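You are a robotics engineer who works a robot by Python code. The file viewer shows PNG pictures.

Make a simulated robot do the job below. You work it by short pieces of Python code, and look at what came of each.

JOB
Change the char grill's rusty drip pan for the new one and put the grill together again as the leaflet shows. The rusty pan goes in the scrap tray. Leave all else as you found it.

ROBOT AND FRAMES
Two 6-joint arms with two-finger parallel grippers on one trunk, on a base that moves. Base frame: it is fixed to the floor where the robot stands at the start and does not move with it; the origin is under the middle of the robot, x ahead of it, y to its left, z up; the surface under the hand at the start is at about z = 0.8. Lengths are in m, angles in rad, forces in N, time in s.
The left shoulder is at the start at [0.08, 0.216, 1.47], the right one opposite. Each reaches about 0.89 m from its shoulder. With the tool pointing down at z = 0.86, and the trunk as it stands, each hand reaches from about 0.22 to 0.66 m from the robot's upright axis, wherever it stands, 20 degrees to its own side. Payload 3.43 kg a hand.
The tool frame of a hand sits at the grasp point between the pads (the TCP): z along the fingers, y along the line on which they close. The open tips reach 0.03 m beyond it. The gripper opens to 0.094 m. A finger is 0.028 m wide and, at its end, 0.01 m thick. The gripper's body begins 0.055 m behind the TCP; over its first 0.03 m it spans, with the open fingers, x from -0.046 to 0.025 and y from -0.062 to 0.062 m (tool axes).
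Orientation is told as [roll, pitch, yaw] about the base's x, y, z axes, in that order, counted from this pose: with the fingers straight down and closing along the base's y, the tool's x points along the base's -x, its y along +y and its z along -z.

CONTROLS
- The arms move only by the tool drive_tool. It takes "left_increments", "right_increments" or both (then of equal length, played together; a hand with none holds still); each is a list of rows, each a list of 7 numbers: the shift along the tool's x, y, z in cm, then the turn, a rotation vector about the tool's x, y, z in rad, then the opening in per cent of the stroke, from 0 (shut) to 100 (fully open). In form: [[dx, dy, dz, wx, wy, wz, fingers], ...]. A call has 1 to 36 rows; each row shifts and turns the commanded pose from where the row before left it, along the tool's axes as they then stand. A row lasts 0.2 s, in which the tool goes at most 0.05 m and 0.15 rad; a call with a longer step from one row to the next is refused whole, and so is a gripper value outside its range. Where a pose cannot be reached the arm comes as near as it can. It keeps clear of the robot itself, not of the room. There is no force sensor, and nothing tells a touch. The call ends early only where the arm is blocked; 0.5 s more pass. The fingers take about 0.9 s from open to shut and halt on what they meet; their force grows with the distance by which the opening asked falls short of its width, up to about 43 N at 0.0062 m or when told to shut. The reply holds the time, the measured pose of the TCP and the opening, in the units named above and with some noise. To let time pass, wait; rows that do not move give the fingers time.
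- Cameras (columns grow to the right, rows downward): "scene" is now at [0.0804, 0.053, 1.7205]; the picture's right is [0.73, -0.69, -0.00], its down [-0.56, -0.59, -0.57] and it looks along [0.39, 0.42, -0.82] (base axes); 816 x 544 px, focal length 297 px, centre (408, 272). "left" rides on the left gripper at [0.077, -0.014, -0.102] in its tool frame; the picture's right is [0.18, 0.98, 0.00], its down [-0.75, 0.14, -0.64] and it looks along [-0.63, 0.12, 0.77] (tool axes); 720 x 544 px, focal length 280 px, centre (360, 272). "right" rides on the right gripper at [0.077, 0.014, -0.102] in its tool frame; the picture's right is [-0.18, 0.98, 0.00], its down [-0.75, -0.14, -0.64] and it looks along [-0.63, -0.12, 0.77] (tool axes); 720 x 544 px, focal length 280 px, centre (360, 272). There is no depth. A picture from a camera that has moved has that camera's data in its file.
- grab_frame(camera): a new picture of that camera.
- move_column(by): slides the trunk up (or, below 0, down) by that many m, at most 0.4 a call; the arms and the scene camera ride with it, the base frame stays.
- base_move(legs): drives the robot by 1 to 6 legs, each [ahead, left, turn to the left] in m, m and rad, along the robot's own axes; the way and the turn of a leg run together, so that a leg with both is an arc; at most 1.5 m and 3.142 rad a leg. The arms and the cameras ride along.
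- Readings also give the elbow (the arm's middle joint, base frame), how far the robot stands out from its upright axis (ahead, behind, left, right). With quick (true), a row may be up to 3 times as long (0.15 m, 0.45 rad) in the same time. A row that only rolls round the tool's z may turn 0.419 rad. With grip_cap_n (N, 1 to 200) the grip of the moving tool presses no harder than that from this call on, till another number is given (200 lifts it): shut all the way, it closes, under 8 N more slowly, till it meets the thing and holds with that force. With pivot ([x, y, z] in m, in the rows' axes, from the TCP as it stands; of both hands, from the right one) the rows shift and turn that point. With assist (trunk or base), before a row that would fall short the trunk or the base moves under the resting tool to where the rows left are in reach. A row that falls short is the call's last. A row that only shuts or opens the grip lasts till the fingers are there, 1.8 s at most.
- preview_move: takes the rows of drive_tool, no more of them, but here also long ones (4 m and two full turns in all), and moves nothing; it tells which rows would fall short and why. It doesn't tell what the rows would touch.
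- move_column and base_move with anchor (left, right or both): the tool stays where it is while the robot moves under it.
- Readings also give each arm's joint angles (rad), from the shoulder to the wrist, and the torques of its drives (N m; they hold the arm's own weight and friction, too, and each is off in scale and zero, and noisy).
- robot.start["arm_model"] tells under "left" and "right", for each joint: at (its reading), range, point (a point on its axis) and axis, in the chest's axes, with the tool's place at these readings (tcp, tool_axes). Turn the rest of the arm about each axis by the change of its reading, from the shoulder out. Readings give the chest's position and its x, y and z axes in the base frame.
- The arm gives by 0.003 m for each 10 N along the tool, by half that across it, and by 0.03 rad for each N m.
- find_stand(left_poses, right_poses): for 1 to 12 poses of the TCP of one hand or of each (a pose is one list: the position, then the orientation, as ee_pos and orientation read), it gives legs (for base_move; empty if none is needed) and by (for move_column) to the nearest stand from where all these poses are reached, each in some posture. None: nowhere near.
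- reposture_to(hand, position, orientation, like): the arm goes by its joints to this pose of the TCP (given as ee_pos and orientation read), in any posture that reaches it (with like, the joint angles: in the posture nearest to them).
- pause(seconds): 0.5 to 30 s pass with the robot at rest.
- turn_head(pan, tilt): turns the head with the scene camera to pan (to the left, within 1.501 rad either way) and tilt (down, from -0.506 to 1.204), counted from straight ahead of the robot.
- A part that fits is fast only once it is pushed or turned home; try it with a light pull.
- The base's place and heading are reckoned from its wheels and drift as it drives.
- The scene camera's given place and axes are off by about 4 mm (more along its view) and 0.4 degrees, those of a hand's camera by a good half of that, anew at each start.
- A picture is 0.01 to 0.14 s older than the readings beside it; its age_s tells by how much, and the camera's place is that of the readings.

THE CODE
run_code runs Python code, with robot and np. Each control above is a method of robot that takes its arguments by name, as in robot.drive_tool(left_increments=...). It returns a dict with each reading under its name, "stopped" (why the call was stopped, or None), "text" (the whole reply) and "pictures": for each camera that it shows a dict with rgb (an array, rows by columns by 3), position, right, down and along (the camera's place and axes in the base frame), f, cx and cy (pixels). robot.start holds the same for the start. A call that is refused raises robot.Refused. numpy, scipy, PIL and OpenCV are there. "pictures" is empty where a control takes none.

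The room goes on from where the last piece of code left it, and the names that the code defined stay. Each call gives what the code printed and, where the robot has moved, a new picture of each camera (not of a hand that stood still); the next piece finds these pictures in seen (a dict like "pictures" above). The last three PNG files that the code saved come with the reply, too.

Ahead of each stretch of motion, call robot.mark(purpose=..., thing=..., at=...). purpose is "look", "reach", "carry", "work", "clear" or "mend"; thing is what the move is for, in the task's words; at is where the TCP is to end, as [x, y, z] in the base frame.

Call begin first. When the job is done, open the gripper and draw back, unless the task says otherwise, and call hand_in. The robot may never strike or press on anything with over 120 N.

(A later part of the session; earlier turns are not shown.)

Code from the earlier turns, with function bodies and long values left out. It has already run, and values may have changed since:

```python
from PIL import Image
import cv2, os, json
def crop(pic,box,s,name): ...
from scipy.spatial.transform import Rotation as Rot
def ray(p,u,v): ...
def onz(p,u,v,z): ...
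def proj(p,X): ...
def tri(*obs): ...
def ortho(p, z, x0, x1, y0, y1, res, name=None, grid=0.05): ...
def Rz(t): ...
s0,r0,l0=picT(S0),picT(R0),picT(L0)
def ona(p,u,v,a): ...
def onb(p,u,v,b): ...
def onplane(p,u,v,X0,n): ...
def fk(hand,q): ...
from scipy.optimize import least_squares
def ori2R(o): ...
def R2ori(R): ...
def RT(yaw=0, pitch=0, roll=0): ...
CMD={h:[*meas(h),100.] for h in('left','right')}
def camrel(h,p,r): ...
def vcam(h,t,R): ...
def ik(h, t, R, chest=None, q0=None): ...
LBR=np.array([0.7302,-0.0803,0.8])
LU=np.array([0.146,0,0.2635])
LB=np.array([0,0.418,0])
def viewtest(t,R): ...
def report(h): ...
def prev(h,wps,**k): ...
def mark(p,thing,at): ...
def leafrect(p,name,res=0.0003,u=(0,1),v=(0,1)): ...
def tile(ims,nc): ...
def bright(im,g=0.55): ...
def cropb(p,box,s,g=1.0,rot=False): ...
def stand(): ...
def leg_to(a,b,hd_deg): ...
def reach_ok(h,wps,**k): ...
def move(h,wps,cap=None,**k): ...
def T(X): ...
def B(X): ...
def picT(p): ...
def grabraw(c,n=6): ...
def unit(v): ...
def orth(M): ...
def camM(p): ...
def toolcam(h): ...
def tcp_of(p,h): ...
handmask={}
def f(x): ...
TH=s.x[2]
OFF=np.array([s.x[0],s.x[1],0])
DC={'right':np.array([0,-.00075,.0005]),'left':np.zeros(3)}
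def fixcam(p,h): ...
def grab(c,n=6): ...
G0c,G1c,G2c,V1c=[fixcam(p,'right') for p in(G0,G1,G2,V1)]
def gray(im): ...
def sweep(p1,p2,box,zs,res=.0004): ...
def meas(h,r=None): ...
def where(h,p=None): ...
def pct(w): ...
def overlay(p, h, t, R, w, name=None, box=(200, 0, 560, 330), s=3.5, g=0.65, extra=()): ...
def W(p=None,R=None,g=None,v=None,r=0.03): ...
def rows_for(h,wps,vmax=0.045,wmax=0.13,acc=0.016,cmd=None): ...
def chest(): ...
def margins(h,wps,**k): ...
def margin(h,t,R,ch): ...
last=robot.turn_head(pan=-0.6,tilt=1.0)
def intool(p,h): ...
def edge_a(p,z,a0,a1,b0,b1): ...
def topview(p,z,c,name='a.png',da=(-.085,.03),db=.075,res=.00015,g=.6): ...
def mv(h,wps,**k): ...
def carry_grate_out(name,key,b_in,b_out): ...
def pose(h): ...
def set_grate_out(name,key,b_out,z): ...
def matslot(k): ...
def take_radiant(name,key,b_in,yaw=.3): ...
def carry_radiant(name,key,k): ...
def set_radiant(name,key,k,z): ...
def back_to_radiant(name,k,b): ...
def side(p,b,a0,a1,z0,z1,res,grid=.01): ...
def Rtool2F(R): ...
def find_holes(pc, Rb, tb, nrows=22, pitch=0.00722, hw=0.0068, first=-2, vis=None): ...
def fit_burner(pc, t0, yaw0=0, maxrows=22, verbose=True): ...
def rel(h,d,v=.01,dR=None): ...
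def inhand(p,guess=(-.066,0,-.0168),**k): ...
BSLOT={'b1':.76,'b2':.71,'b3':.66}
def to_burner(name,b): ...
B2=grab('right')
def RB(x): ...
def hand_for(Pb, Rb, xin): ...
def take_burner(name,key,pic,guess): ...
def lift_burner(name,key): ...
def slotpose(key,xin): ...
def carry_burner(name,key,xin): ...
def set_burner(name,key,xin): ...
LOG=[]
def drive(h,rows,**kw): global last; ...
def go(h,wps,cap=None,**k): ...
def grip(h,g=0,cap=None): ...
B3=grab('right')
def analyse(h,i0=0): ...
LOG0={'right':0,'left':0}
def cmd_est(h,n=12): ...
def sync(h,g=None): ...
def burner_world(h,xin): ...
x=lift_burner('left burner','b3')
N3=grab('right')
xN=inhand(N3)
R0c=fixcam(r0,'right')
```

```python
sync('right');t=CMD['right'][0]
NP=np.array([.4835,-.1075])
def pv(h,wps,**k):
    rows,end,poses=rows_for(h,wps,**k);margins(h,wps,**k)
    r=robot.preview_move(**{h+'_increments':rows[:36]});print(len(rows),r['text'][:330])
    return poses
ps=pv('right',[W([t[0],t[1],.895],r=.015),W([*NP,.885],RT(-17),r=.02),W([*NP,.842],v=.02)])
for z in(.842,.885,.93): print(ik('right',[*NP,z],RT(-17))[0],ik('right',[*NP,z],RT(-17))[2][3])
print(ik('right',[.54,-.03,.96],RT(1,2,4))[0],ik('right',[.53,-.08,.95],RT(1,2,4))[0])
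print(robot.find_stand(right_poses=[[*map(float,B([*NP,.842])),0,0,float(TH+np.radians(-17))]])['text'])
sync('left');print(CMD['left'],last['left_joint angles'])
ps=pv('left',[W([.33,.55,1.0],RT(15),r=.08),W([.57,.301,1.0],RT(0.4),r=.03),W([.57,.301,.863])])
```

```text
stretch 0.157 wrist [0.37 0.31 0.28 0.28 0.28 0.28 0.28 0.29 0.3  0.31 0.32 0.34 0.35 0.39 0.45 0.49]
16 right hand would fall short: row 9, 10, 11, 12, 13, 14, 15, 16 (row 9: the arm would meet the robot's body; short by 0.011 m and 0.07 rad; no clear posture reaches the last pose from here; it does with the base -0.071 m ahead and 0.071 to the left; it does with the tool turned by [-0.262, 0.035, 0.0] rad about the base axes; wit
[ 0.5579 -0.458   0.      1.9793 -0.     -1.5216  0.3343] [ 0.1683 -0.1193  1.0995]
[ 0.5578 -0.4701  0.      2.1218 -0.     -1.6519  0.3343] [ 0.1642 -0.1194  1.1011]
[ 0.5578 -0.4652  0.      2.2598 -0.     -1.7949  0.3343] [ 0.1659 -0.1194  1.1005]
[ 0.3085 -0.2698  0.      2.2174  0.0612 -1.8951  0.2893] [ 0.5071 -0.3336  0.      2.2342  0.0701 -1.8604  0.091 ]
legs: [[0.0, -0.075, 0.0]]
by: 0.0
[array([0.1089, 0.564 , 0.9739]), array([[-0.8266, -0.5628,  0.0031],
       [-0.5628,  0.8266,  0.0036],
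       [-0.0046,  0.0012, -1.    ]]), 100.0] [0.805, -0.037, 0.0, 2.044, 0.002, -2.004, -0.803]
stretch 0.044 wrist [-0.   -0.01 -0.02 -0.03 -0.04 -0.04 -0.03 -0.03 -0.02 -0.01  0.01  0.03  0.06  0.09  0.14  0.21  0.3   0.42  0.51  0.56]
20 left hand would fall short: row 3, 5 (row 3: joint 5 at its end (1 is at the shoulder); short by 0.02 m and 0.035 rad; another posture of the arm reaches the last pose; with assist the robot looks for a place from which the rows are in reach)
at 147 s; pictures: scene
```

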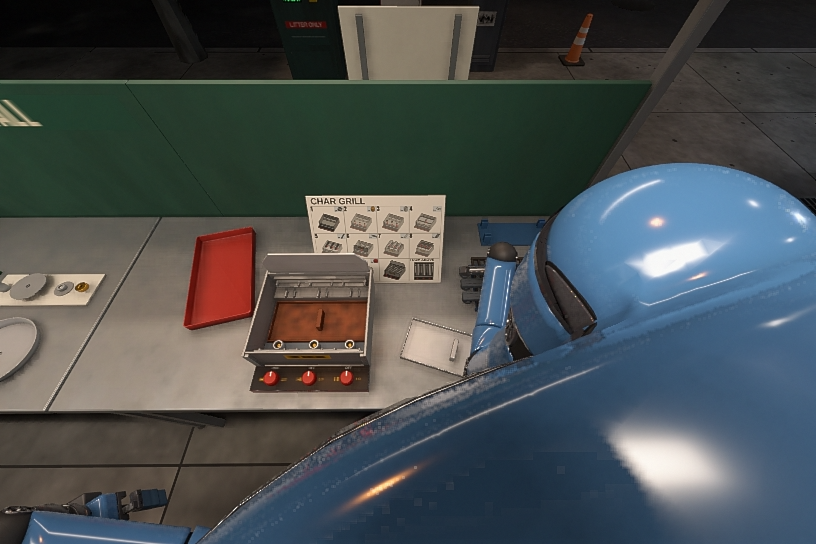

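```python
S2=(.11,.31,-12)
for h,t_,R_ in[('left',[.748,.674,.845],RT(-75)),('left',[.57,.301,.863],RT(0)),('left',[.57,.301,.998],RT(0,6)),('left',[.56,.5,.998],RT(0,6)),('right',[*NP,.842],RT(-17)),('right',[.57,.301,.863],RT(0)),('right',[.57,.301,.998],RT(0,6)),('right',[.53,.05,.998],RT(0,6))]:
    print(h,t_,np.round(margin(h,t_,R_,(S2[0],S2[1],1.441,np.radians(S2[2])))[:2],3))
sync('right');t=CMD['right'][0]
mark('reach','new drip pan',[*NP,.842])
mv('right',[W([t[0],t[1],.897],r=.015),W([.59,-.12,.915],RT(-17),pct(.036))])
A0=grab('right');pose0=pose('right');print(last['right_joint angles'])
lg=leg_to(*S2);print(lg)
last=robot.base_move(legs=[lg],anchor='right');print(last['text'],stand())
A1raw=grabraw('right');A1=fixcam(picT(A1raw),'right');print(A0['tcp'],A1['tcp'])
Image.fromarray(np.hstack([bright(A0['rgb'],.7),bright(A1['rgb'],.7)])).save('a.png')
```

```text
left [0.748, 0.674, 0.845] [0.015 0.718]
left [0.57, 0.301, 0.863] [0.142 0.372]
left [0.57, 0.301, 0.998] [0.239 0.036]
left [0.56, 0.5, 0.998] [0.296 0.024]
right [np.float64(0.4835), np.float64(-0.1075), 0.842] [0.13  0.437]
right [0.57, 0.301, 0.863] [0.077 0.47 ]
right [0.57, 0.301, 0.998] [0.165 0.125]
right [0.53, 0.05, 0.998] [0.246 0.046]
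right at [ 0.5891 -0.119   0.9163] err mm [-0.9  1.   1.3] rot err deg [-0.19 -0.24 -0.1 ] w 0.0365 chest [0.1085 0.0193 1.4408] t 150.4
right cam-tcp [ 0.5893 -0.1185  0.9162] err mm [-0.7  1.5  1.2] rot [-0.23 -0.24 -0.17]
[0.607, -0.169, 0.0, 1.99, -0.003, -1.815, 0.286]
[0.059825919001758, 0.29203869430890117, -0.8029783590051542]
time_s: 157.0
left_ee_pos: [0.3359, 0.7906, 0.9725]
left_orientation: [0.001, -0.002, 0.033]
left_width: 0.094
left_joint angles: [0.805, -0.037, 0.0, 2.044, 0.002, -2.004, -0.803]
left_joint torques: [0.37, 4.34, -1.2, 6.24, 0.02, -0.12, 0.06]
left_elbow: [0.1321, 0.5661, 1.0765]
right_ee_pos: [0.612, 0.0273, 0.9165]
right_orientation: [0.0, 0.001, -0.057]
right_width: 0.0365
right_joint angles: [0.218, 0.379, 0.0, 1.316, 0.002, -1.695, -0.126]
right_joint torques: [-0.14, 12.28, 0.42, 8.81, 0.06, 0.09, -0.01]
right_elbow: [0.2989, 0.0857, 1.1192]
trunk travel left (down, up): [-0.773, 0.067]
robot x, y, heading: [0.0482, 0.3263, 0.037]
stands out: [0.605, 0.385, 0.515, 0.37]
chest position: [0.0444, 0.329, 1.441]
chest axes: [[0.9994, 0.0343, -0.0005], [-0.0343, 0.9994, -0.0009], [0.0005, 0.0009, 1.0]]
head pan, tilt: [-0.6, 0.998] [ 0.1103  0.3106 -9.0219]
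[ 0.5893 -0.1185  0.9162] [ 0.6078 -0.0913  0.9146]
at 157 s; pictures: scene, right, left, a.png
```

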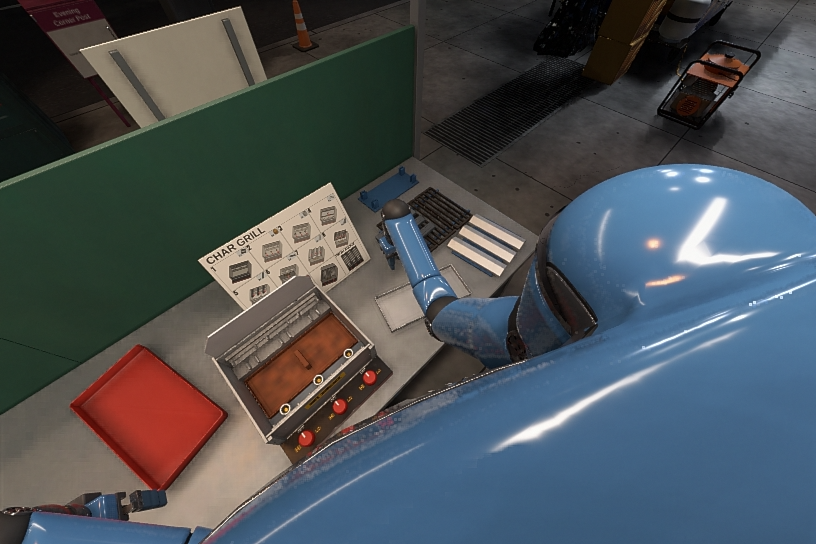

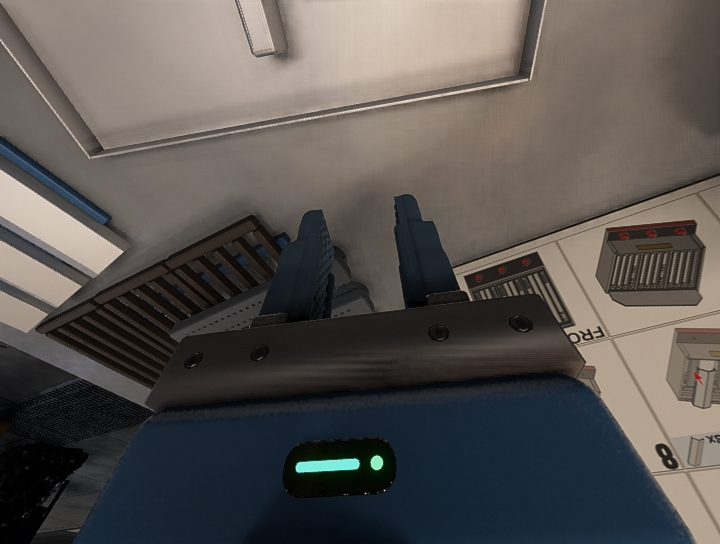

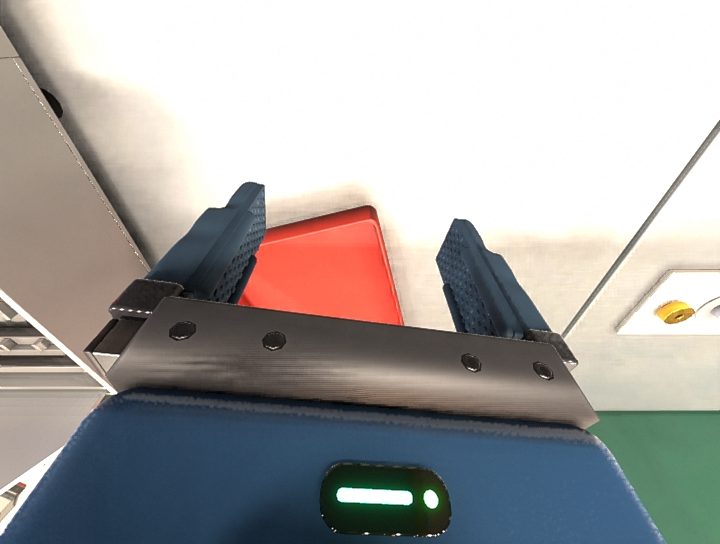

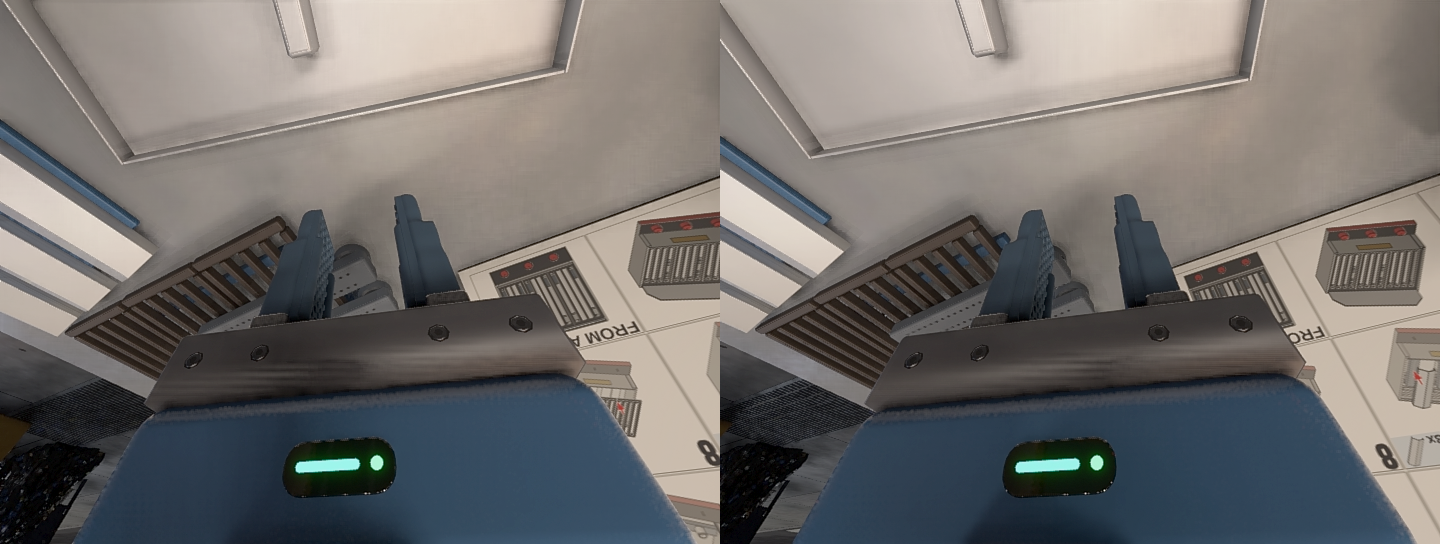

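```python
Ln=unit(np.cross(LB,LU))
def depthpt(p,u,v,z=.816):
    x=onz(p,u,v,z);y=onplane(p,u,v,LBR,Ln)
    if y[2]>.8 and -.08<y[1]<.338 and np.linalg.norm(y-p['position'])<.6 and y[0]>.72: return y
    return x
def solve_drift(pold,rawnew,h,zf=depthpt,show=None):
    sift=cv2.SIFT_create(contrastThreshold=.01);m=handmask['right'].copy();cv2.fillPoly(m,[np.array([(245,330),(290,200),(420,185),(480,300)])],0)
    def kp(p):
        g=cv2.resize(bright(cv2.cvtColor(p['rgb'],cv2.COLOR_RGB2GRAY),.6),None,fx=2,fy=2,interpolation=cv2.INTER_CUBIC)
        k,d=sift.detectAndCompute(g,cv2.resize(m,None,fx=2,fy=2));return np.array([(np.array(x.pt)+.5)/2 for x in k]),d
    k0,d0=kp(pold);k1,d1=kp(rawnew);ms=[a for a,b in cv2.BFMatcher().knnMatch(d0,d1,k=2) if a.distance<.7*b.distance]
    X=[];U=[]
    for a in ms:
        x=zf(pold,*k0[a.queryIdx])
        if x is not None and .3<x[0]<.9 and -.55<x[1]<.8 and (x-pold['position'])@pold['along']>0: X.append(x);U.append(k1[a.trainIdx])
    X=np.array(X);U=np.array(U);pn=fixcam(rawnew,h)
    def f(x): return (proj(pn,X@Rz(x[2]).T+[x[0],x[1],x[3]]@np.eye(3) if False else X@Rz(x[2]).T+np.array([x[0],x[1],x[3]]))-U).ravel()
    s=least_squares(f,[OFF[0],OFF[1],TH,0],loss='soft_l1',f_scale=2);s=least_squares(f,s.x,loss='cauchy',f_scale=.7)
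    print(len(X),s.x,np.degrees(s.x[2]),'med px',np.median(abs(s.fun)).round(2));return s.x
dx=solve_drift(A0,A1raw,'right')
TH=dx[2];OFF=np.array([dx[0],dx[1],0]);A1=fixcam(picT(A1raw),'right');print(A1['tcp'],stand(),chest())
LOG0={'right':len(LOG),'left':len(LOG)}
s10=grab('scene');LL=grab('left')
ortho(s10,.825,.3,1.05,-.3,1.0,.001,'a.png',.05)
Image.fromarray(np.hstack([bright(ortho(p,.815,.46,.63,-.30,.05,.0005,None,.02),.7) for p in(A0,A1)])).save('b.png')
```

```text
380 [ 0.0082 -0.0016  0.2144 -0.0019] 12.286489286289564 med px 0.67
[ 0.5982 -0.0999  0.9146] [  0.1088   0.3119 -10.1665] (np.float64(0.10569656415180292), np.float64(0.3153217569929315), np.float64(1.4410000000000003), np.float64(-0.18013256512927478))
at 157 s; pictures: a.png, b.png
```

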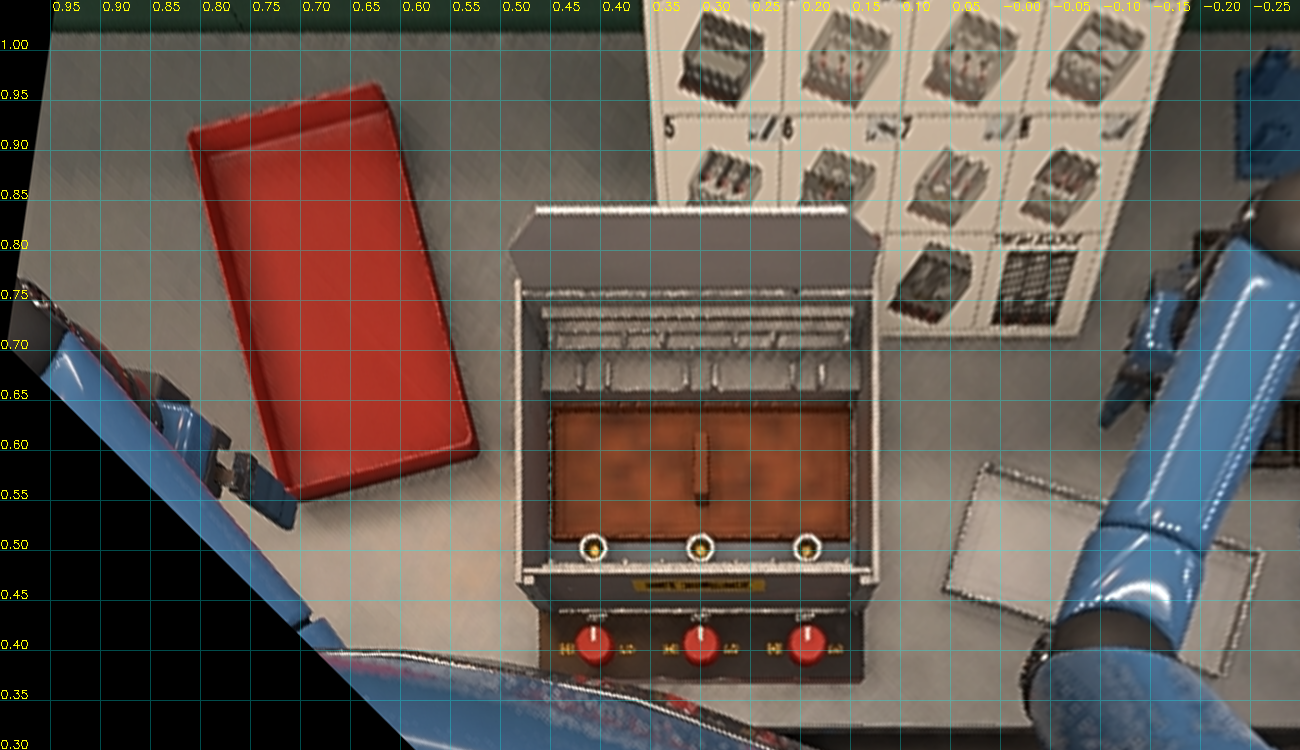

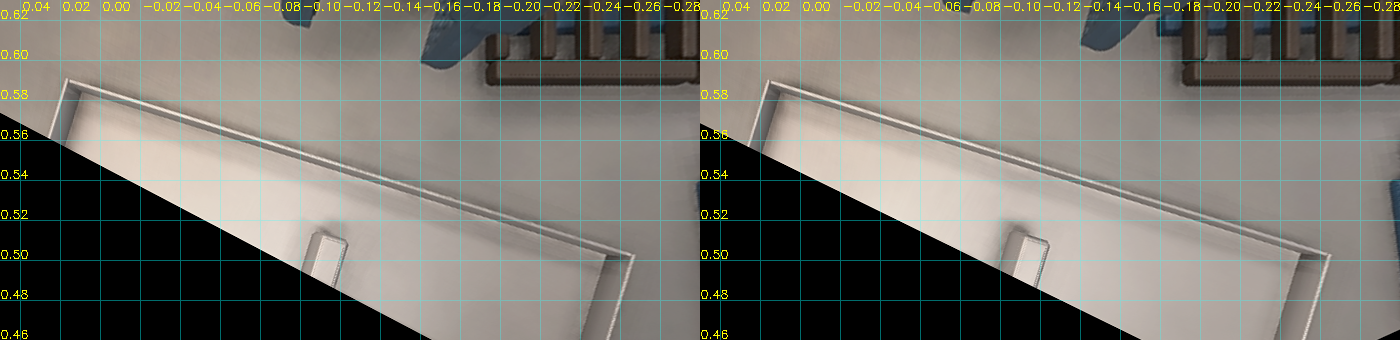

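```python
sync('left');print(CMD['left'][0])
mark('reach','rusty drip pan',[.57,.301,.863])
wps=[W([.54,.55,.992],RT(-4,8),pct(.06),r=.04),W([.56,.40,.99],RT(0,6),r=.04),W([.568,.301,.975],RT(.4,2),pct(.036),r=.02),W([.568,.301,.925],RT(.4),v=.025)]
margins('left',wps);mv('left',wps)
PL=grab('left')
Image.fromarray(tile([cropb(LL,(200,170,300,270),6,.7),cropb(LL,(420,200,520,300),6,.7)],2)).save('b.png')
topview(PL,.8375,[.57,.30],da=(-.11,.09),db=.17,res=.00025,g=1.);
```

```text
[0.4893 0.7042 0.9728]
stretch 0.173 wrist [0.01 0.02 0.03 0.06 0.07 0.07 0.06 0.05 0.05 0.05 0.06 0.1  0.16 0.19]
left at [0.5668 0.3018 0.9229] err mm [-1.2  0.8 -2.1] rot err deg [-0.06 -0.06  0.03] w 0.0357 chest [0.1066 0.3143 1.441 ] t 160.3
left cam-tcp [0.5667 0.2999 0.9226] err mm [-1.3 -1.1 -2.4] rot [-0.13 -0.19 -0.05]
at 160 s; pictures: scene, left, b.png, a.png
```

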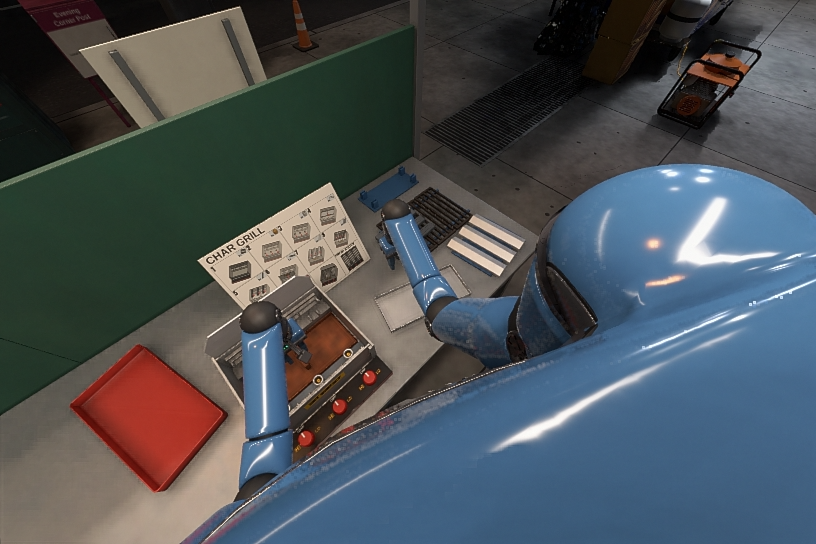

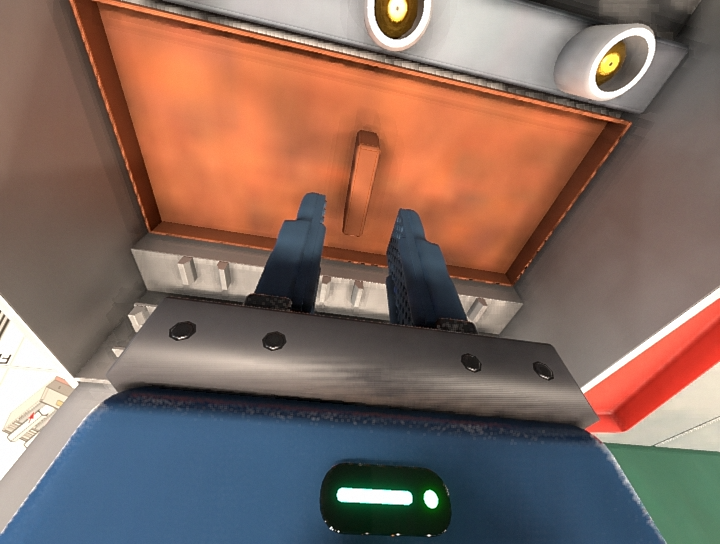

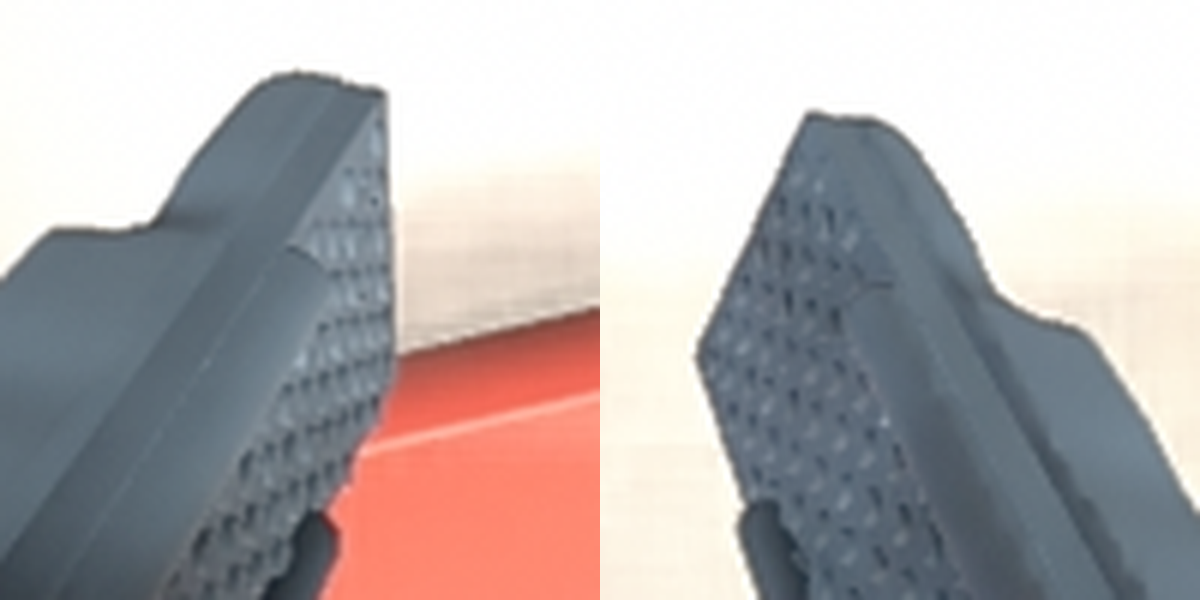

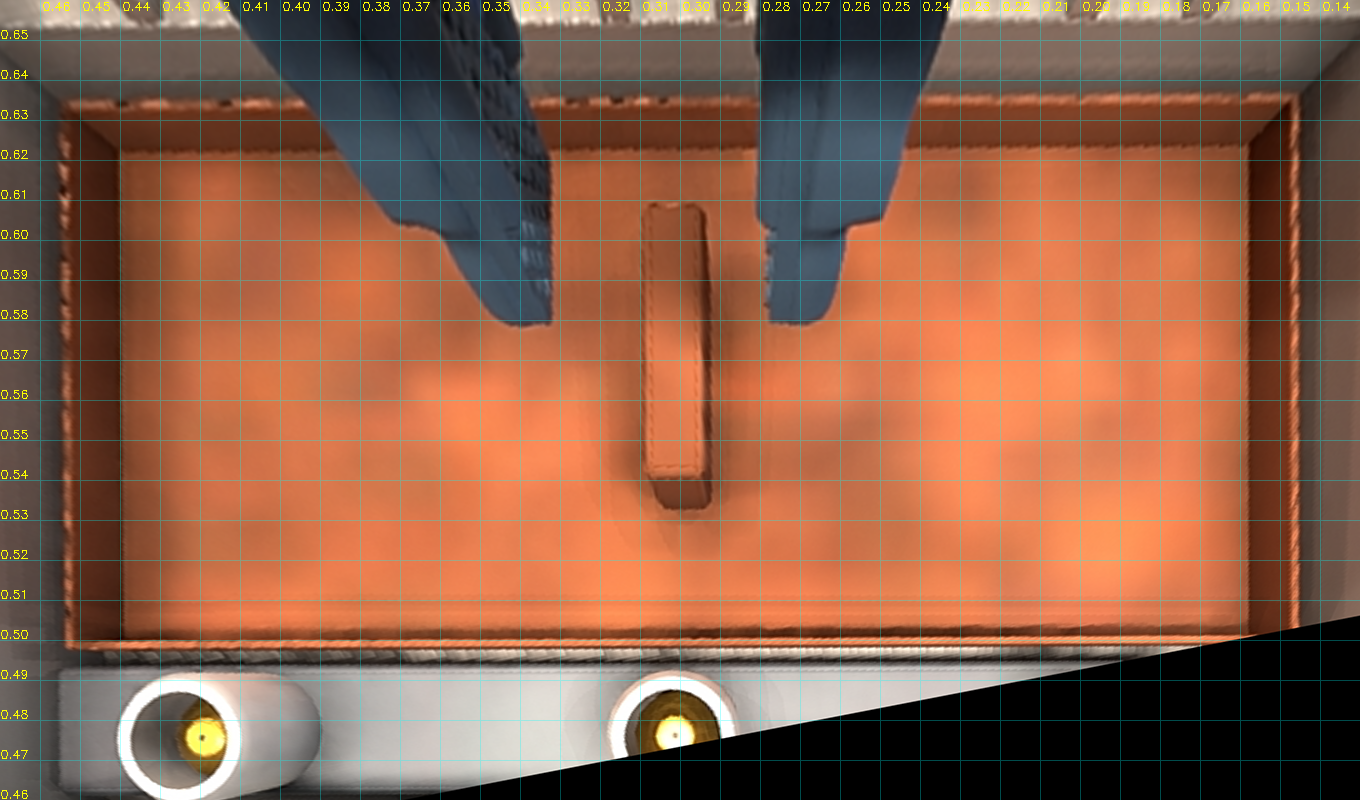

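```python
tl=toolcam('left')
def fitcam(tc,obs):
    def f(d):
        q=dict(tc);q['position']=tc['position']+d
        return np.concatenate([proj(q,X)-np.array(u) for X,u in obs])
    s=least_squares(f,np.zeros(3));return s.x,s.fun.round(1)
print('left',fitcam(tl,[([.0135,-.047,.03],(264.2,185.3)),([-.0135,-.047,.03],(266.2,233.3)),([.0135,.047,.03],(454.7,218.8)),([-.0135,.047,.03],(436.2,259.7))]))
print('right',fitcam(toolcam('right'),[([.0135,.047,.03],(452.4,187.1)),([-.0135,.047,.03],(451.3,234.6)),([.0135,-.047,.03],(269.7,218.3)),([-.0135,-.047,.03],(287.3,258.3))]))
def pix(p,X): return proj(p,X)
# same corners seen by the right hand earlier and by the left now
for n,XL,XB2,XB3 in[('far right rim',[.6365,.145,.8375],[.6465,.1425,.825],[.6465,.136,.825]),]:
    print(n,tri((B2,*pix(B2,XB2)),(B3,*pix(B3,XB3))),tri((PL,*pix(PL,XL)),(B3,*pix(B3,XB3))))
print('new pan length',np.linalg.norm(onz(A0,566,70,.815)-onz(A0,122,162,.815)),np.linalg.norm(onz(A1,530,79,.815)-onz(A1,89,158,.815)))
print('orifice L',onz(PL,*pix(PL,[.4757,.4195,.8375]),.855),'M',onz(PL,*pix(PL,[.4763,.3012,.8375]),.855),'B3 M',tri((B3,*pix(B3,[.486,.280,.825])),(B2,*pix(B2,[.4855,.2813+.0,.825])))[0])
for z in(.8375,.841,.845):
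    print(z,onz(PL,*pix(PL,[.57,.4545,.8375]),z)[1]-onz(PL,*pix(PL,[.57,.145,.8375]),z)[1],onz(PL,*pix(PL,[.6355,.3,.8375]),z)[0],onz(PL,*pix(PL,[.4985,.3,.8375]),z)[0])
```

```text
left (array([-0.0032,  0.0009,  0.0062]), array([ 0.2, -0.1, -0.1,  0.6,  0.1, -0.7, -0.3,  0.2]))
right (array([-0.0001, -0.0007,  0.0013]), array([ 0. , -0. , -0.1, -0.8, -0.1,  0.3,  0.1,  0.6]))
far right rim (array([0.6362, 0.1529, 0.8378]), [0.0002, 0.0002]) (array([0.6471, 0.1349, 0.8241]), [0.0001, 0.0001])
new pan length 0.29522615557786375 0.2938756095473368
orifice L [0.477 0.407 0.855] M [0.4776 0.2998 0.855 ] B3 M [0.4856 0.2817 0.8277]
0.8375 0.30948959149806626 0.6354948211606009 0.498514468386265
0.841 0.303703194221126 0.6327692504333946 0.49834996194704045
0.845 0.29709016876176564 0.6296543124594445 0.49816195458792667
at 160 s; pictures: none, as the robot has not moved
```

```python
DC['left']=np.array([-.0032,.0009,.0062])
PL=grab('left')
im=topview(PL,.8375,[.57,.30],None,da=(-.11,.09),db=.17,res=.00025,g=1.)
im2=topview(PL,.855,[.57,.30],None,da=(-.05,.05),db=.17,res=.00025,g=1.)
Image.fromarray(np.vstack([im,im2])).save('a.png')
```

```text
at 160 s; pictures: a.png
```

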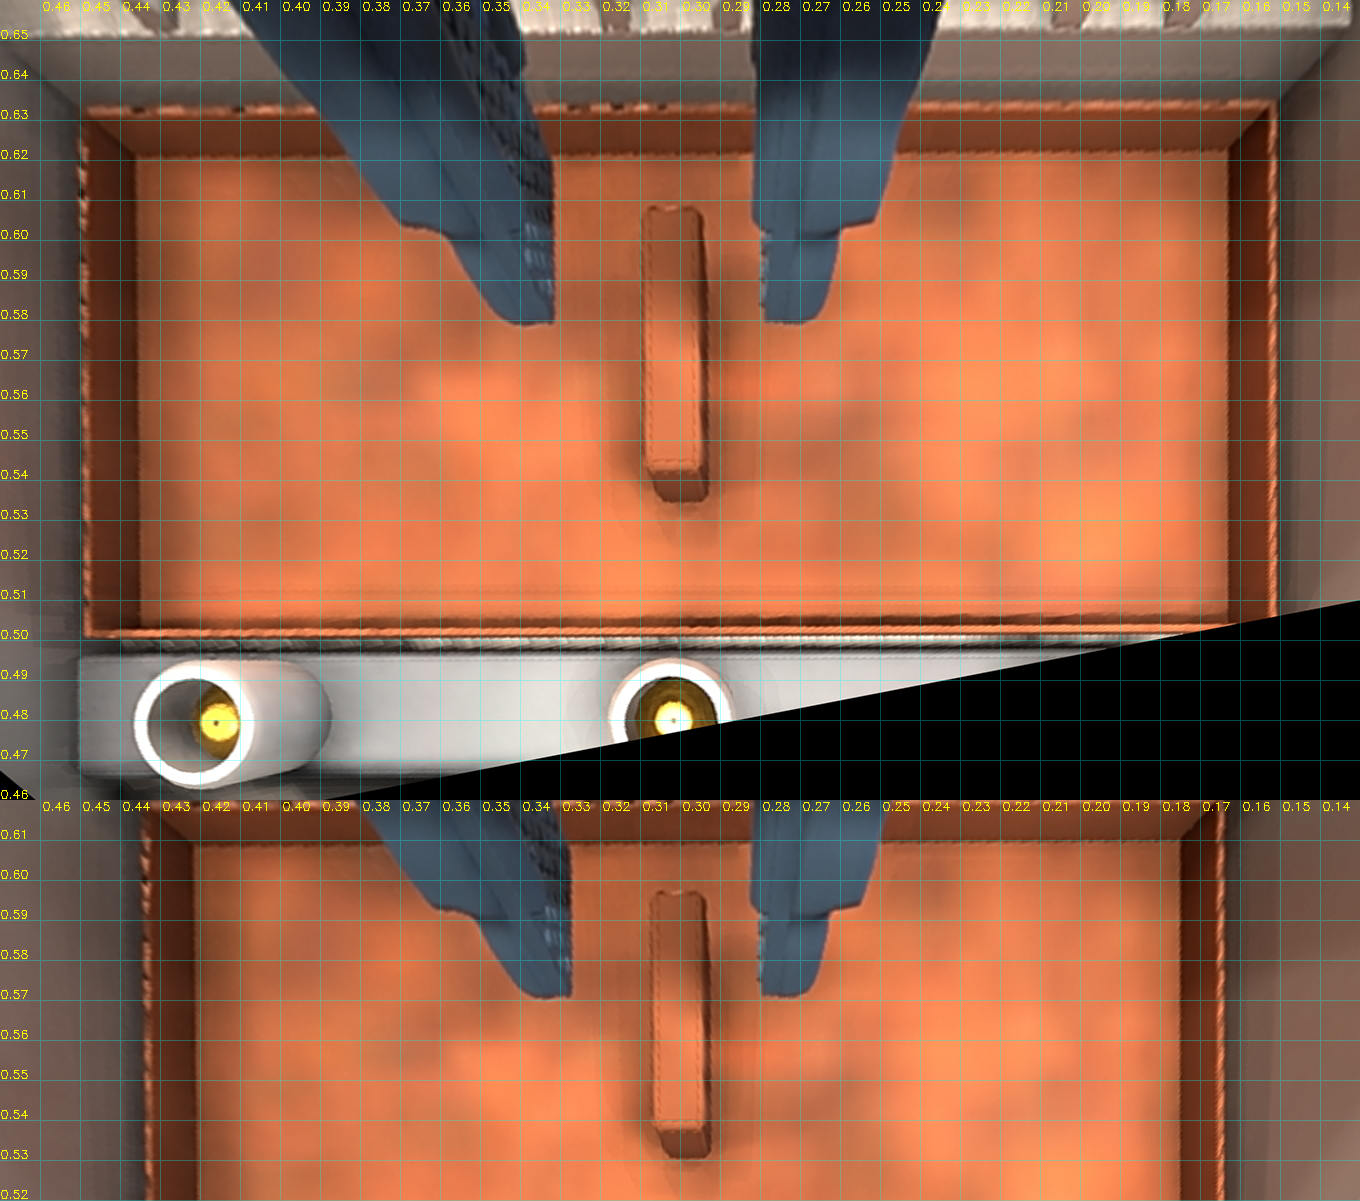

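```python
mv('left',[W([.5675,.3005,.863],RT(.4),v=.022)])
PL2=grab('left');grip('left',0);PL3=grab('left');print(pose('left')[0])
assert .010<last['left_width']<.017
mark('carry','rusty drip pan',[.748,.674,.846])
sync('left');t=CMD['left'][0]
mv('left',[W([t[0],t[1],.875],v=.008,r=.002),W([t[0],t[1],.965],v=.025,r=.01),W([t[0]-.004,t[1],1.001],RT(.4,7.5),v=.025)])
PL4=grab('left')
Image.fromarray(np.vstack([ortho(intool(p,'left'),-.0255,-.1,.08,-.17,.17,.0003,None,.01) for p in(PL3,PL4)])).save('a.png')
```

```text
left at [0.5698 0.2992 0.864 ] err mm [ 2.3 -1.3  1. ] rot err deg [-0.06 -0.06  0.03] w 0.0357 chest [0.1066 0.3142 1.441 ] t 161.5
left cam-tcp [0.5688 0.299  0.8638] err mm [ 1.3 -1.5  0.8] rot [-0.07 -0.16 -0.03]
left at [0.5699 0.2993 0.8636] err mm [ 2.4 -1.2  0.6] rot err deg [-0.06 -0.06  0.03] w 0.0178 chest [0.1067 0.3143 1.4409] t 162.3
[0.5694 0.2992 0.8635]
Traceback (most recent call last):
  File "code61", line 4, in <module>
    assert .010<last['left_width']<.017
           ^^^^^^^^^^^^^^^^^^^^^^^^^^^^
AssertionError
at 162 s; pictures: scene, left
```

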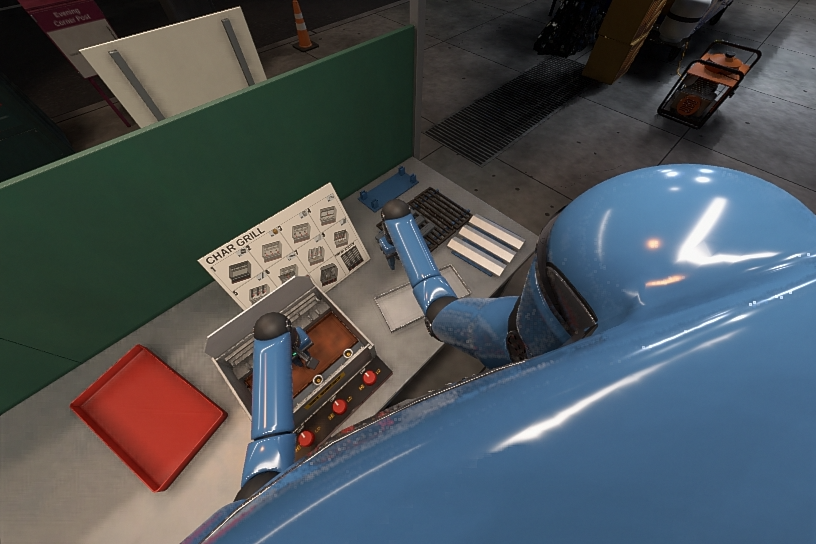

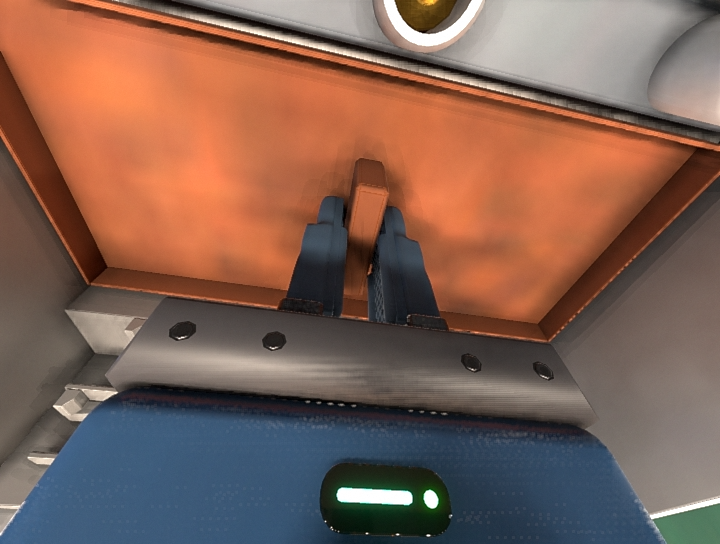

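```python
Image.fromarray(np.hstack([cropb(p,(300,145,430,325),5.5,.8) for p in(PL2,PL3)])).save('a.png')
tl=intool(PL3,'left');tl2=intool(PL2,'left')
print(PL['position'],PL2['position'])
Image.fromarray(np.hstack([cropb(PL,(325,115,405,250),7,.9),cropb(PL2,(330,145,410,280),7,.9)])).save('b.png')
```

```text
[0.4929 0.2867 1.0185] [0.4951 0.2858 0.9597]
at 162 s; pictures: a.png, b.png
```

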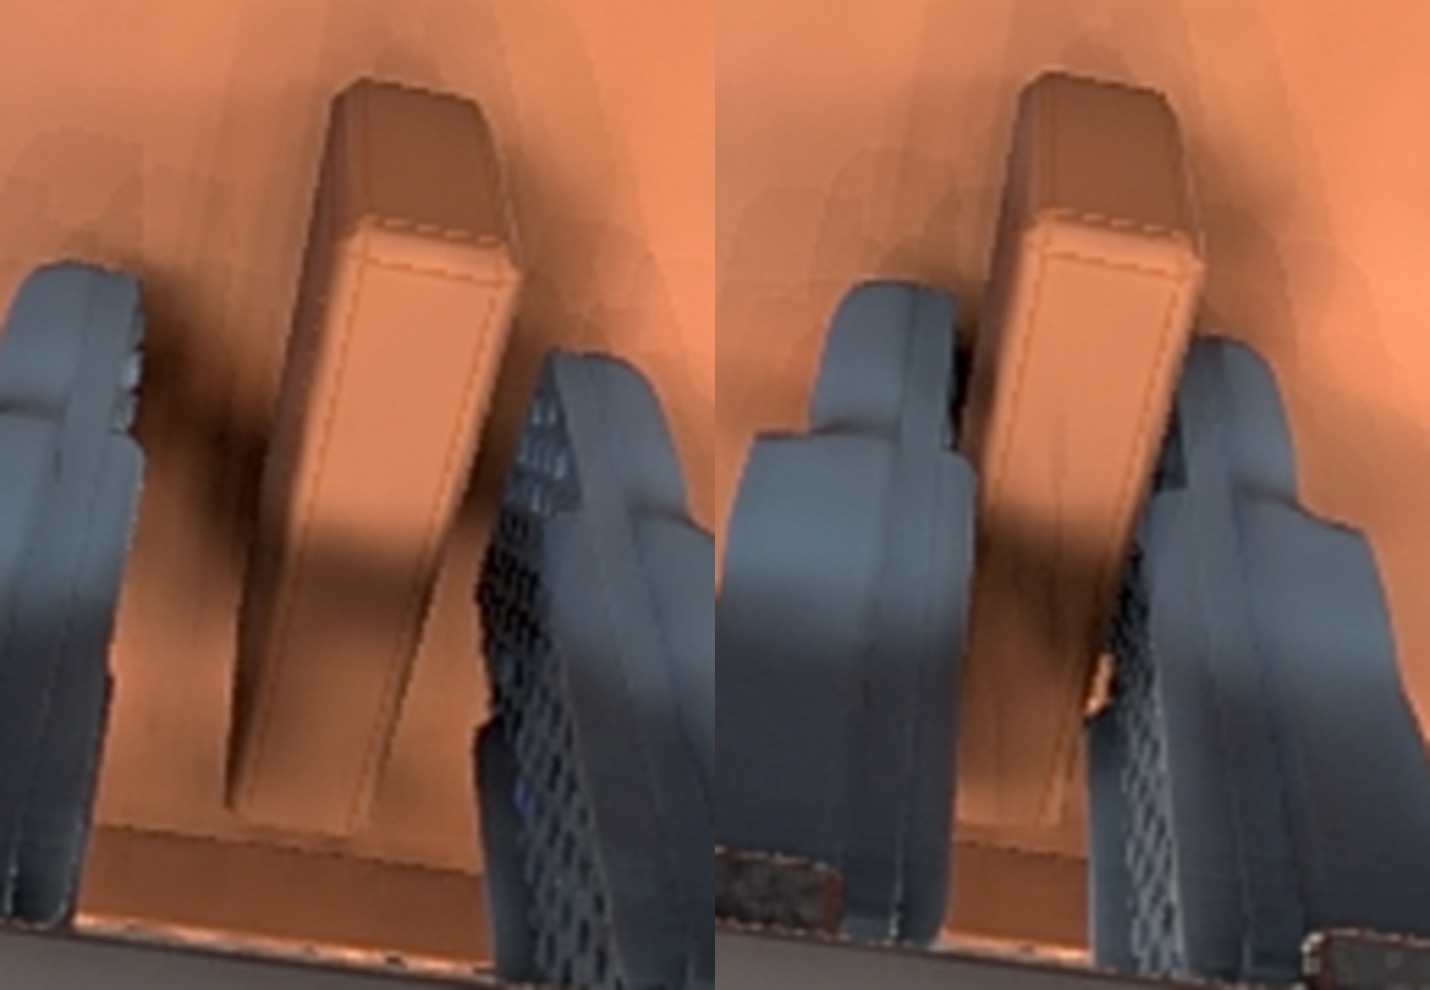

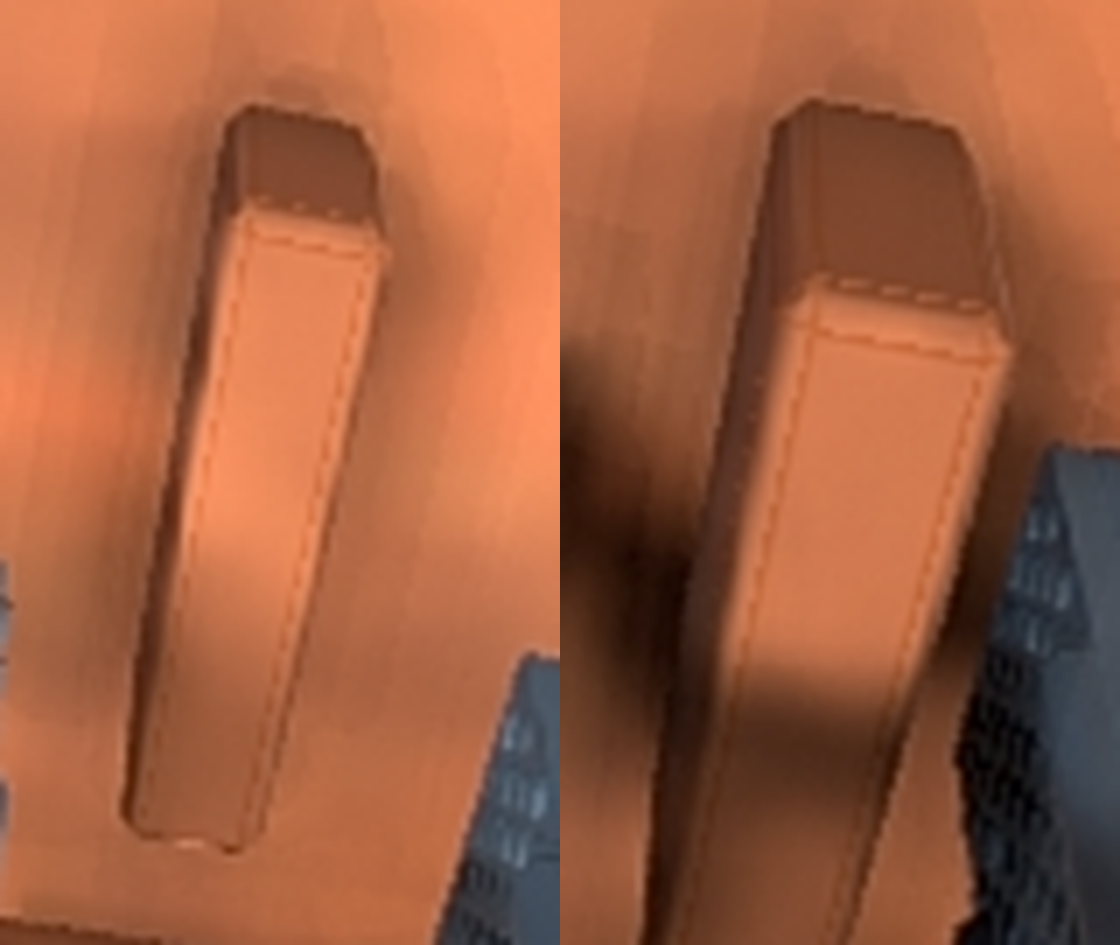

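```python
print('top near corners',tri((PL,359.7,148.3),(PL2,366,191.7)),tri((PL,325+363/7,115+252/7),(PL2,330+(980-560)/7,145+360/7)))
print('top far',tri((PL,325+232/7,115+853/7),(PL2,300+355/5.5,145+833/5.5)))
print('base',tri((PL,325+245/7,115+106/7),(PL2,330+(805-560)/7,145+100/7)),tri((PL,325+358/7,115+122/7),(PL2,330+(955-560)/7,145+125/7)))
for z in(.857,.86): print(z,onz(PL2,330+(782-560)/7,145+325/7,z-.002),onz(PL2,330+(1012-560)/7,145+355/7,z-.002))
tl=toolcam('left');tl['position']=tl['position']+DC['left']
def onx(p,u,v,x):
    o,d=ray(p,u,v);return o+d*(x-o[0])/d[0]
print('lip start',onx(tl,200+288/6,170+247/6,.0135),onx(tl,200+330/6,170+275/6,.0135),onx(tl,420+290/6,200+285/6,.0135),onx(tl,420+245/6,200+315/6,.0135))
```

```text
top near corners (array([0.5375, 0.2954, 0.8627]), [0.0006, 0.0006]) (array([0.5362, 0.304 , 0.866 ]), [0.0004, 0.0004])
top far (array([0.5947, 0.3059, 0.8584]), [0.0013, 0.0013])
base (array([0.5355, 0.295 , 0.8336]), [0.0006, 0.0006]) (array([0.5341, 0.3043, 0.837 ]), [0.0004, 0.0004])
0.857 [0.5408 0.2951 0.855 ] [0.5401 0.3083 0.855 ]
0.86 [0.5395 0.2948 0.858 ] [0.5388 0.3076 0.858 ]
lip start [ 0.0135 -0.0468  0.0045] [ 0.0135 -0.0434  0.0019] [0.0135 0.046  0.0039] [ 0.0135  0.0411 -0.0011]
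at 162 s; pictures: none, as the robot has not moved
```

```python
mark('mend','rusty drip pan',[.568,.3,.871])
grip('left',pct(.026))
sync('left');t=CMD['left'][0]
mv('left',[W([t[0]-.001,t[1],t[2]+.0075],v=.01)])
grip('left',0);PL3=grab('left');print(pose('left')[0])
Image.fromarray(cropb(PL3,(300,130,430,325),5,.8)).save('a.png')
```

```text
left at [0.5703 0.2996 0.8618] err mm [ 2.8 -0.9 -1.2] rot err deg [-0.06  0.06  0.03] w 0.0257 chest [0.1069 0.3141 1.4409] t 163.1
left at [0.5679 0.2988 0.8711] err mm [-0.6 -0.9  0.4] rot err deg [-0.01 -0.03 -0.01] w 0.0257 chest [0.1065 0.3142 1.4409] t 163.7
left cam-tcp [0.5682 0.2984 0.8707] err mm [-0.3 -1.3  0. ] rot [-0.04 -0.17 -0.06]
left at [0.5683 0.2996 0.8708] err mm [-0.2 -0.1  0.1] rot err deg [ 0.1  -0.03 -0.01] w 0.0135 chest [0.1066 0.3143 1.441 ] t 164.7
[0.5678 0.2989 0.8717]
at 165 s; pictures: scene, left, a.png
```

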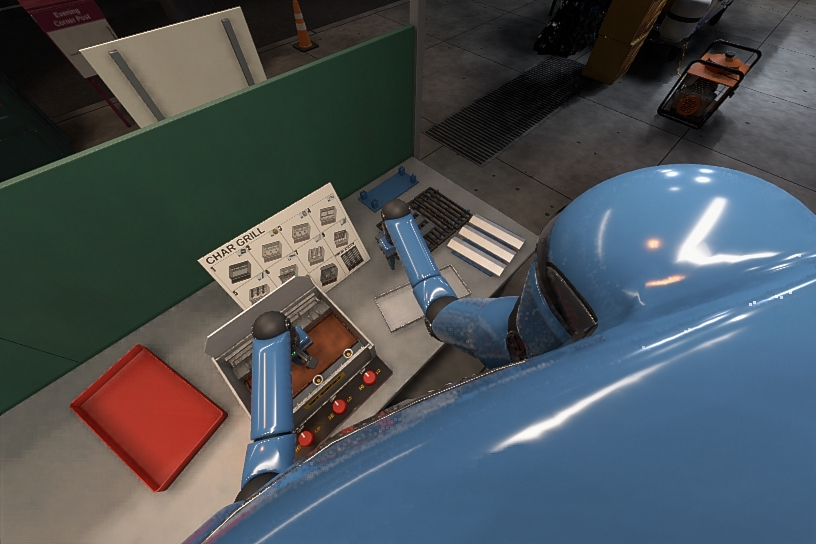

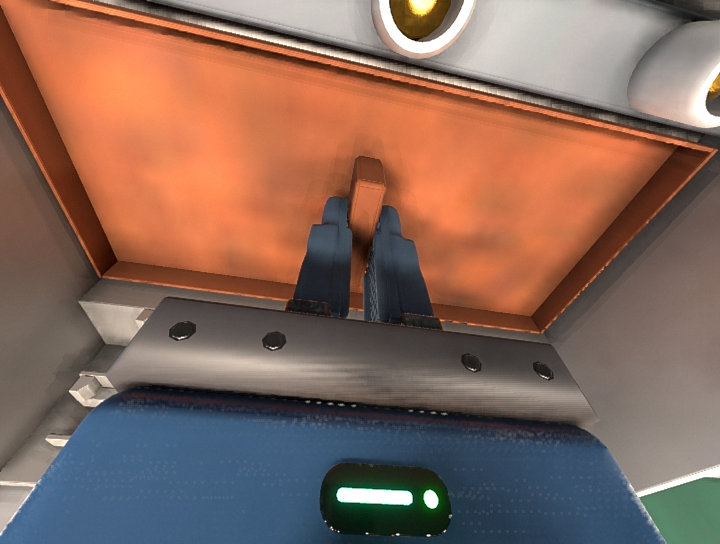

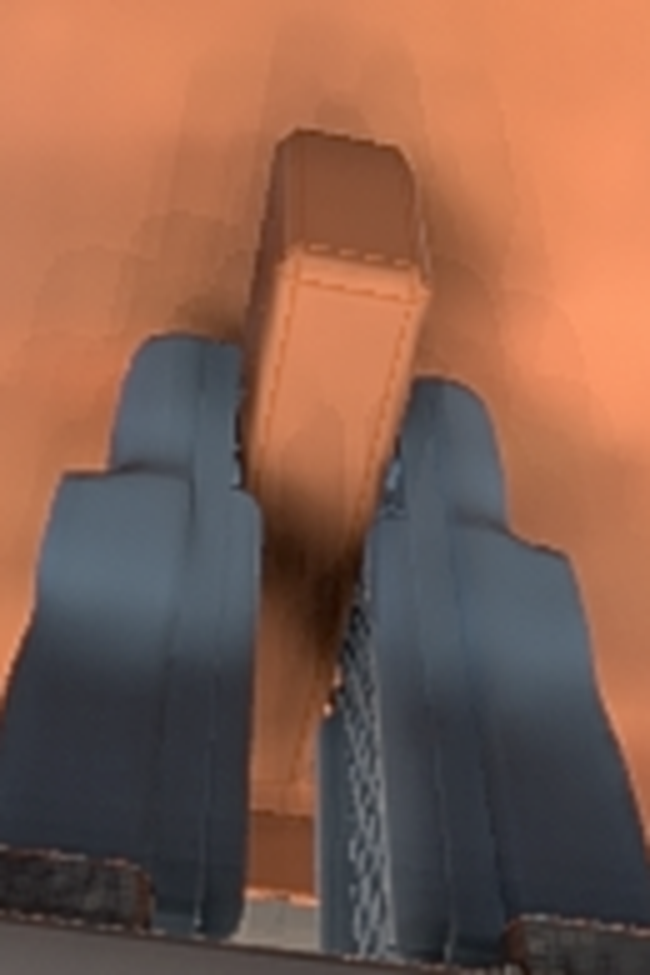

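```python
TRAY=np.array([.748,.672]);TY=-75.3
mark('carry','rusty drip pan',[*TRAY,.853])
sync('left');t=CMD['left'][0]
wps=[W([t[0],t[1],.885],v=.008,r=.002),W([t[0],t[1],.975],v=.025,r=.01),W([t[0]-.006,t[1],1.012],RT(.4,10),v=.025)]
margins('left',wps);mv('left',wps)
PL4=grab('left')
Image.fromarray(np.vstack([ortho(intool(p,'left'),-.034,-.1,.08,-.17,.17,.0003,None,.01) for p in(PL3,PL4)])).save('a.png')
wps2=[W([.575,.48,1.012],RT(-15,11),r=.06),W([.68,.64,1.003],RT(-62,4),r=.06),W([*TRAY,.93],RT(TY),r=.03),W([*TRAY,.895],v=.025)]
ps=pv('left',wps2)
def corners(t,R,dz=-.05): return t+np.array([[sx*.0655,sy*.149,dz] for sx,sy in[(1,1),(1,-1),(-1,-1),(-1,1)]])@Rtool2F(R).T
for t_,R_ in ps: c=corners(t_,R_);print(t_.round(3),'zmin %.3f bmin %.3f'%(c[:,2].min(),c[:,1].min()))
```

```text
stretch 0.144 wrist [0.33 0.31 0.24 0.17 0.09 0.04 0.04 0.05 0.05]
left at [0.5634 0.3007 1.0129] err mm [1.1 1.2 0.9] rot err deg [ 0.06 -0.14 -0.01] w 0.0135 chest [0.1063 0.3137 1.4409] t 167.0
left cam-tcp [0.5642 0.2993 1.0139] err mm [ 2.  -0.3  1.9] rot [ 0.15 -0.08  0.06]
stretch 0.038 wrist [0.05 0.06 0.06 0.07 0.07 0.05 0.04 0.03 0.02 0.03 0.05 0.14 0.27 0.38 0.47 0.52]
16 every row is in reach
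[0.563 0.313 1.012] zmin 0.951 bmin 0.163
[0.565 0.341 1.012] zmin 0.951 bmin 0.189
[0.568 0.383 1.012] zmin 0.951 bmin 0.226
[0.571 0.427 1.012] zmin 0.951 bmin 0.267
[0.578 0.47  1.012] zmin 0.950 bmin 0.307
[0.592 0.506 1.011] zmin 0.949 bmin 0.340
[0.608 0.531 1.009] zmin 0.948 bmin 0.366
[0.624 0.555 1.008] zmin 0.948 bmin 0.394
[0.64  0.58  1.006] zmin 0.947 bmin 0.424
[0.656 0.604 1.005] zmin 0.948 bmin 0.457
[0.674 0.628 1.   ] zmin 0.945 bmin 0.491
[0.7   0.648 0.981] zmin 0.927 bmin 0.525
[0.726 0.662 0.953] zmin 0.902 bmin 0.550
[0.743 0.669 0.929] zmin 0.879 bmin 0.566
[0.748 0.672 0.906] zmin 0.856 bmin 0.571
[0.748 0.672 0.895] zmin 0.845 bmin 0.571
at 167 s; pictures: scene, left, a.png
```

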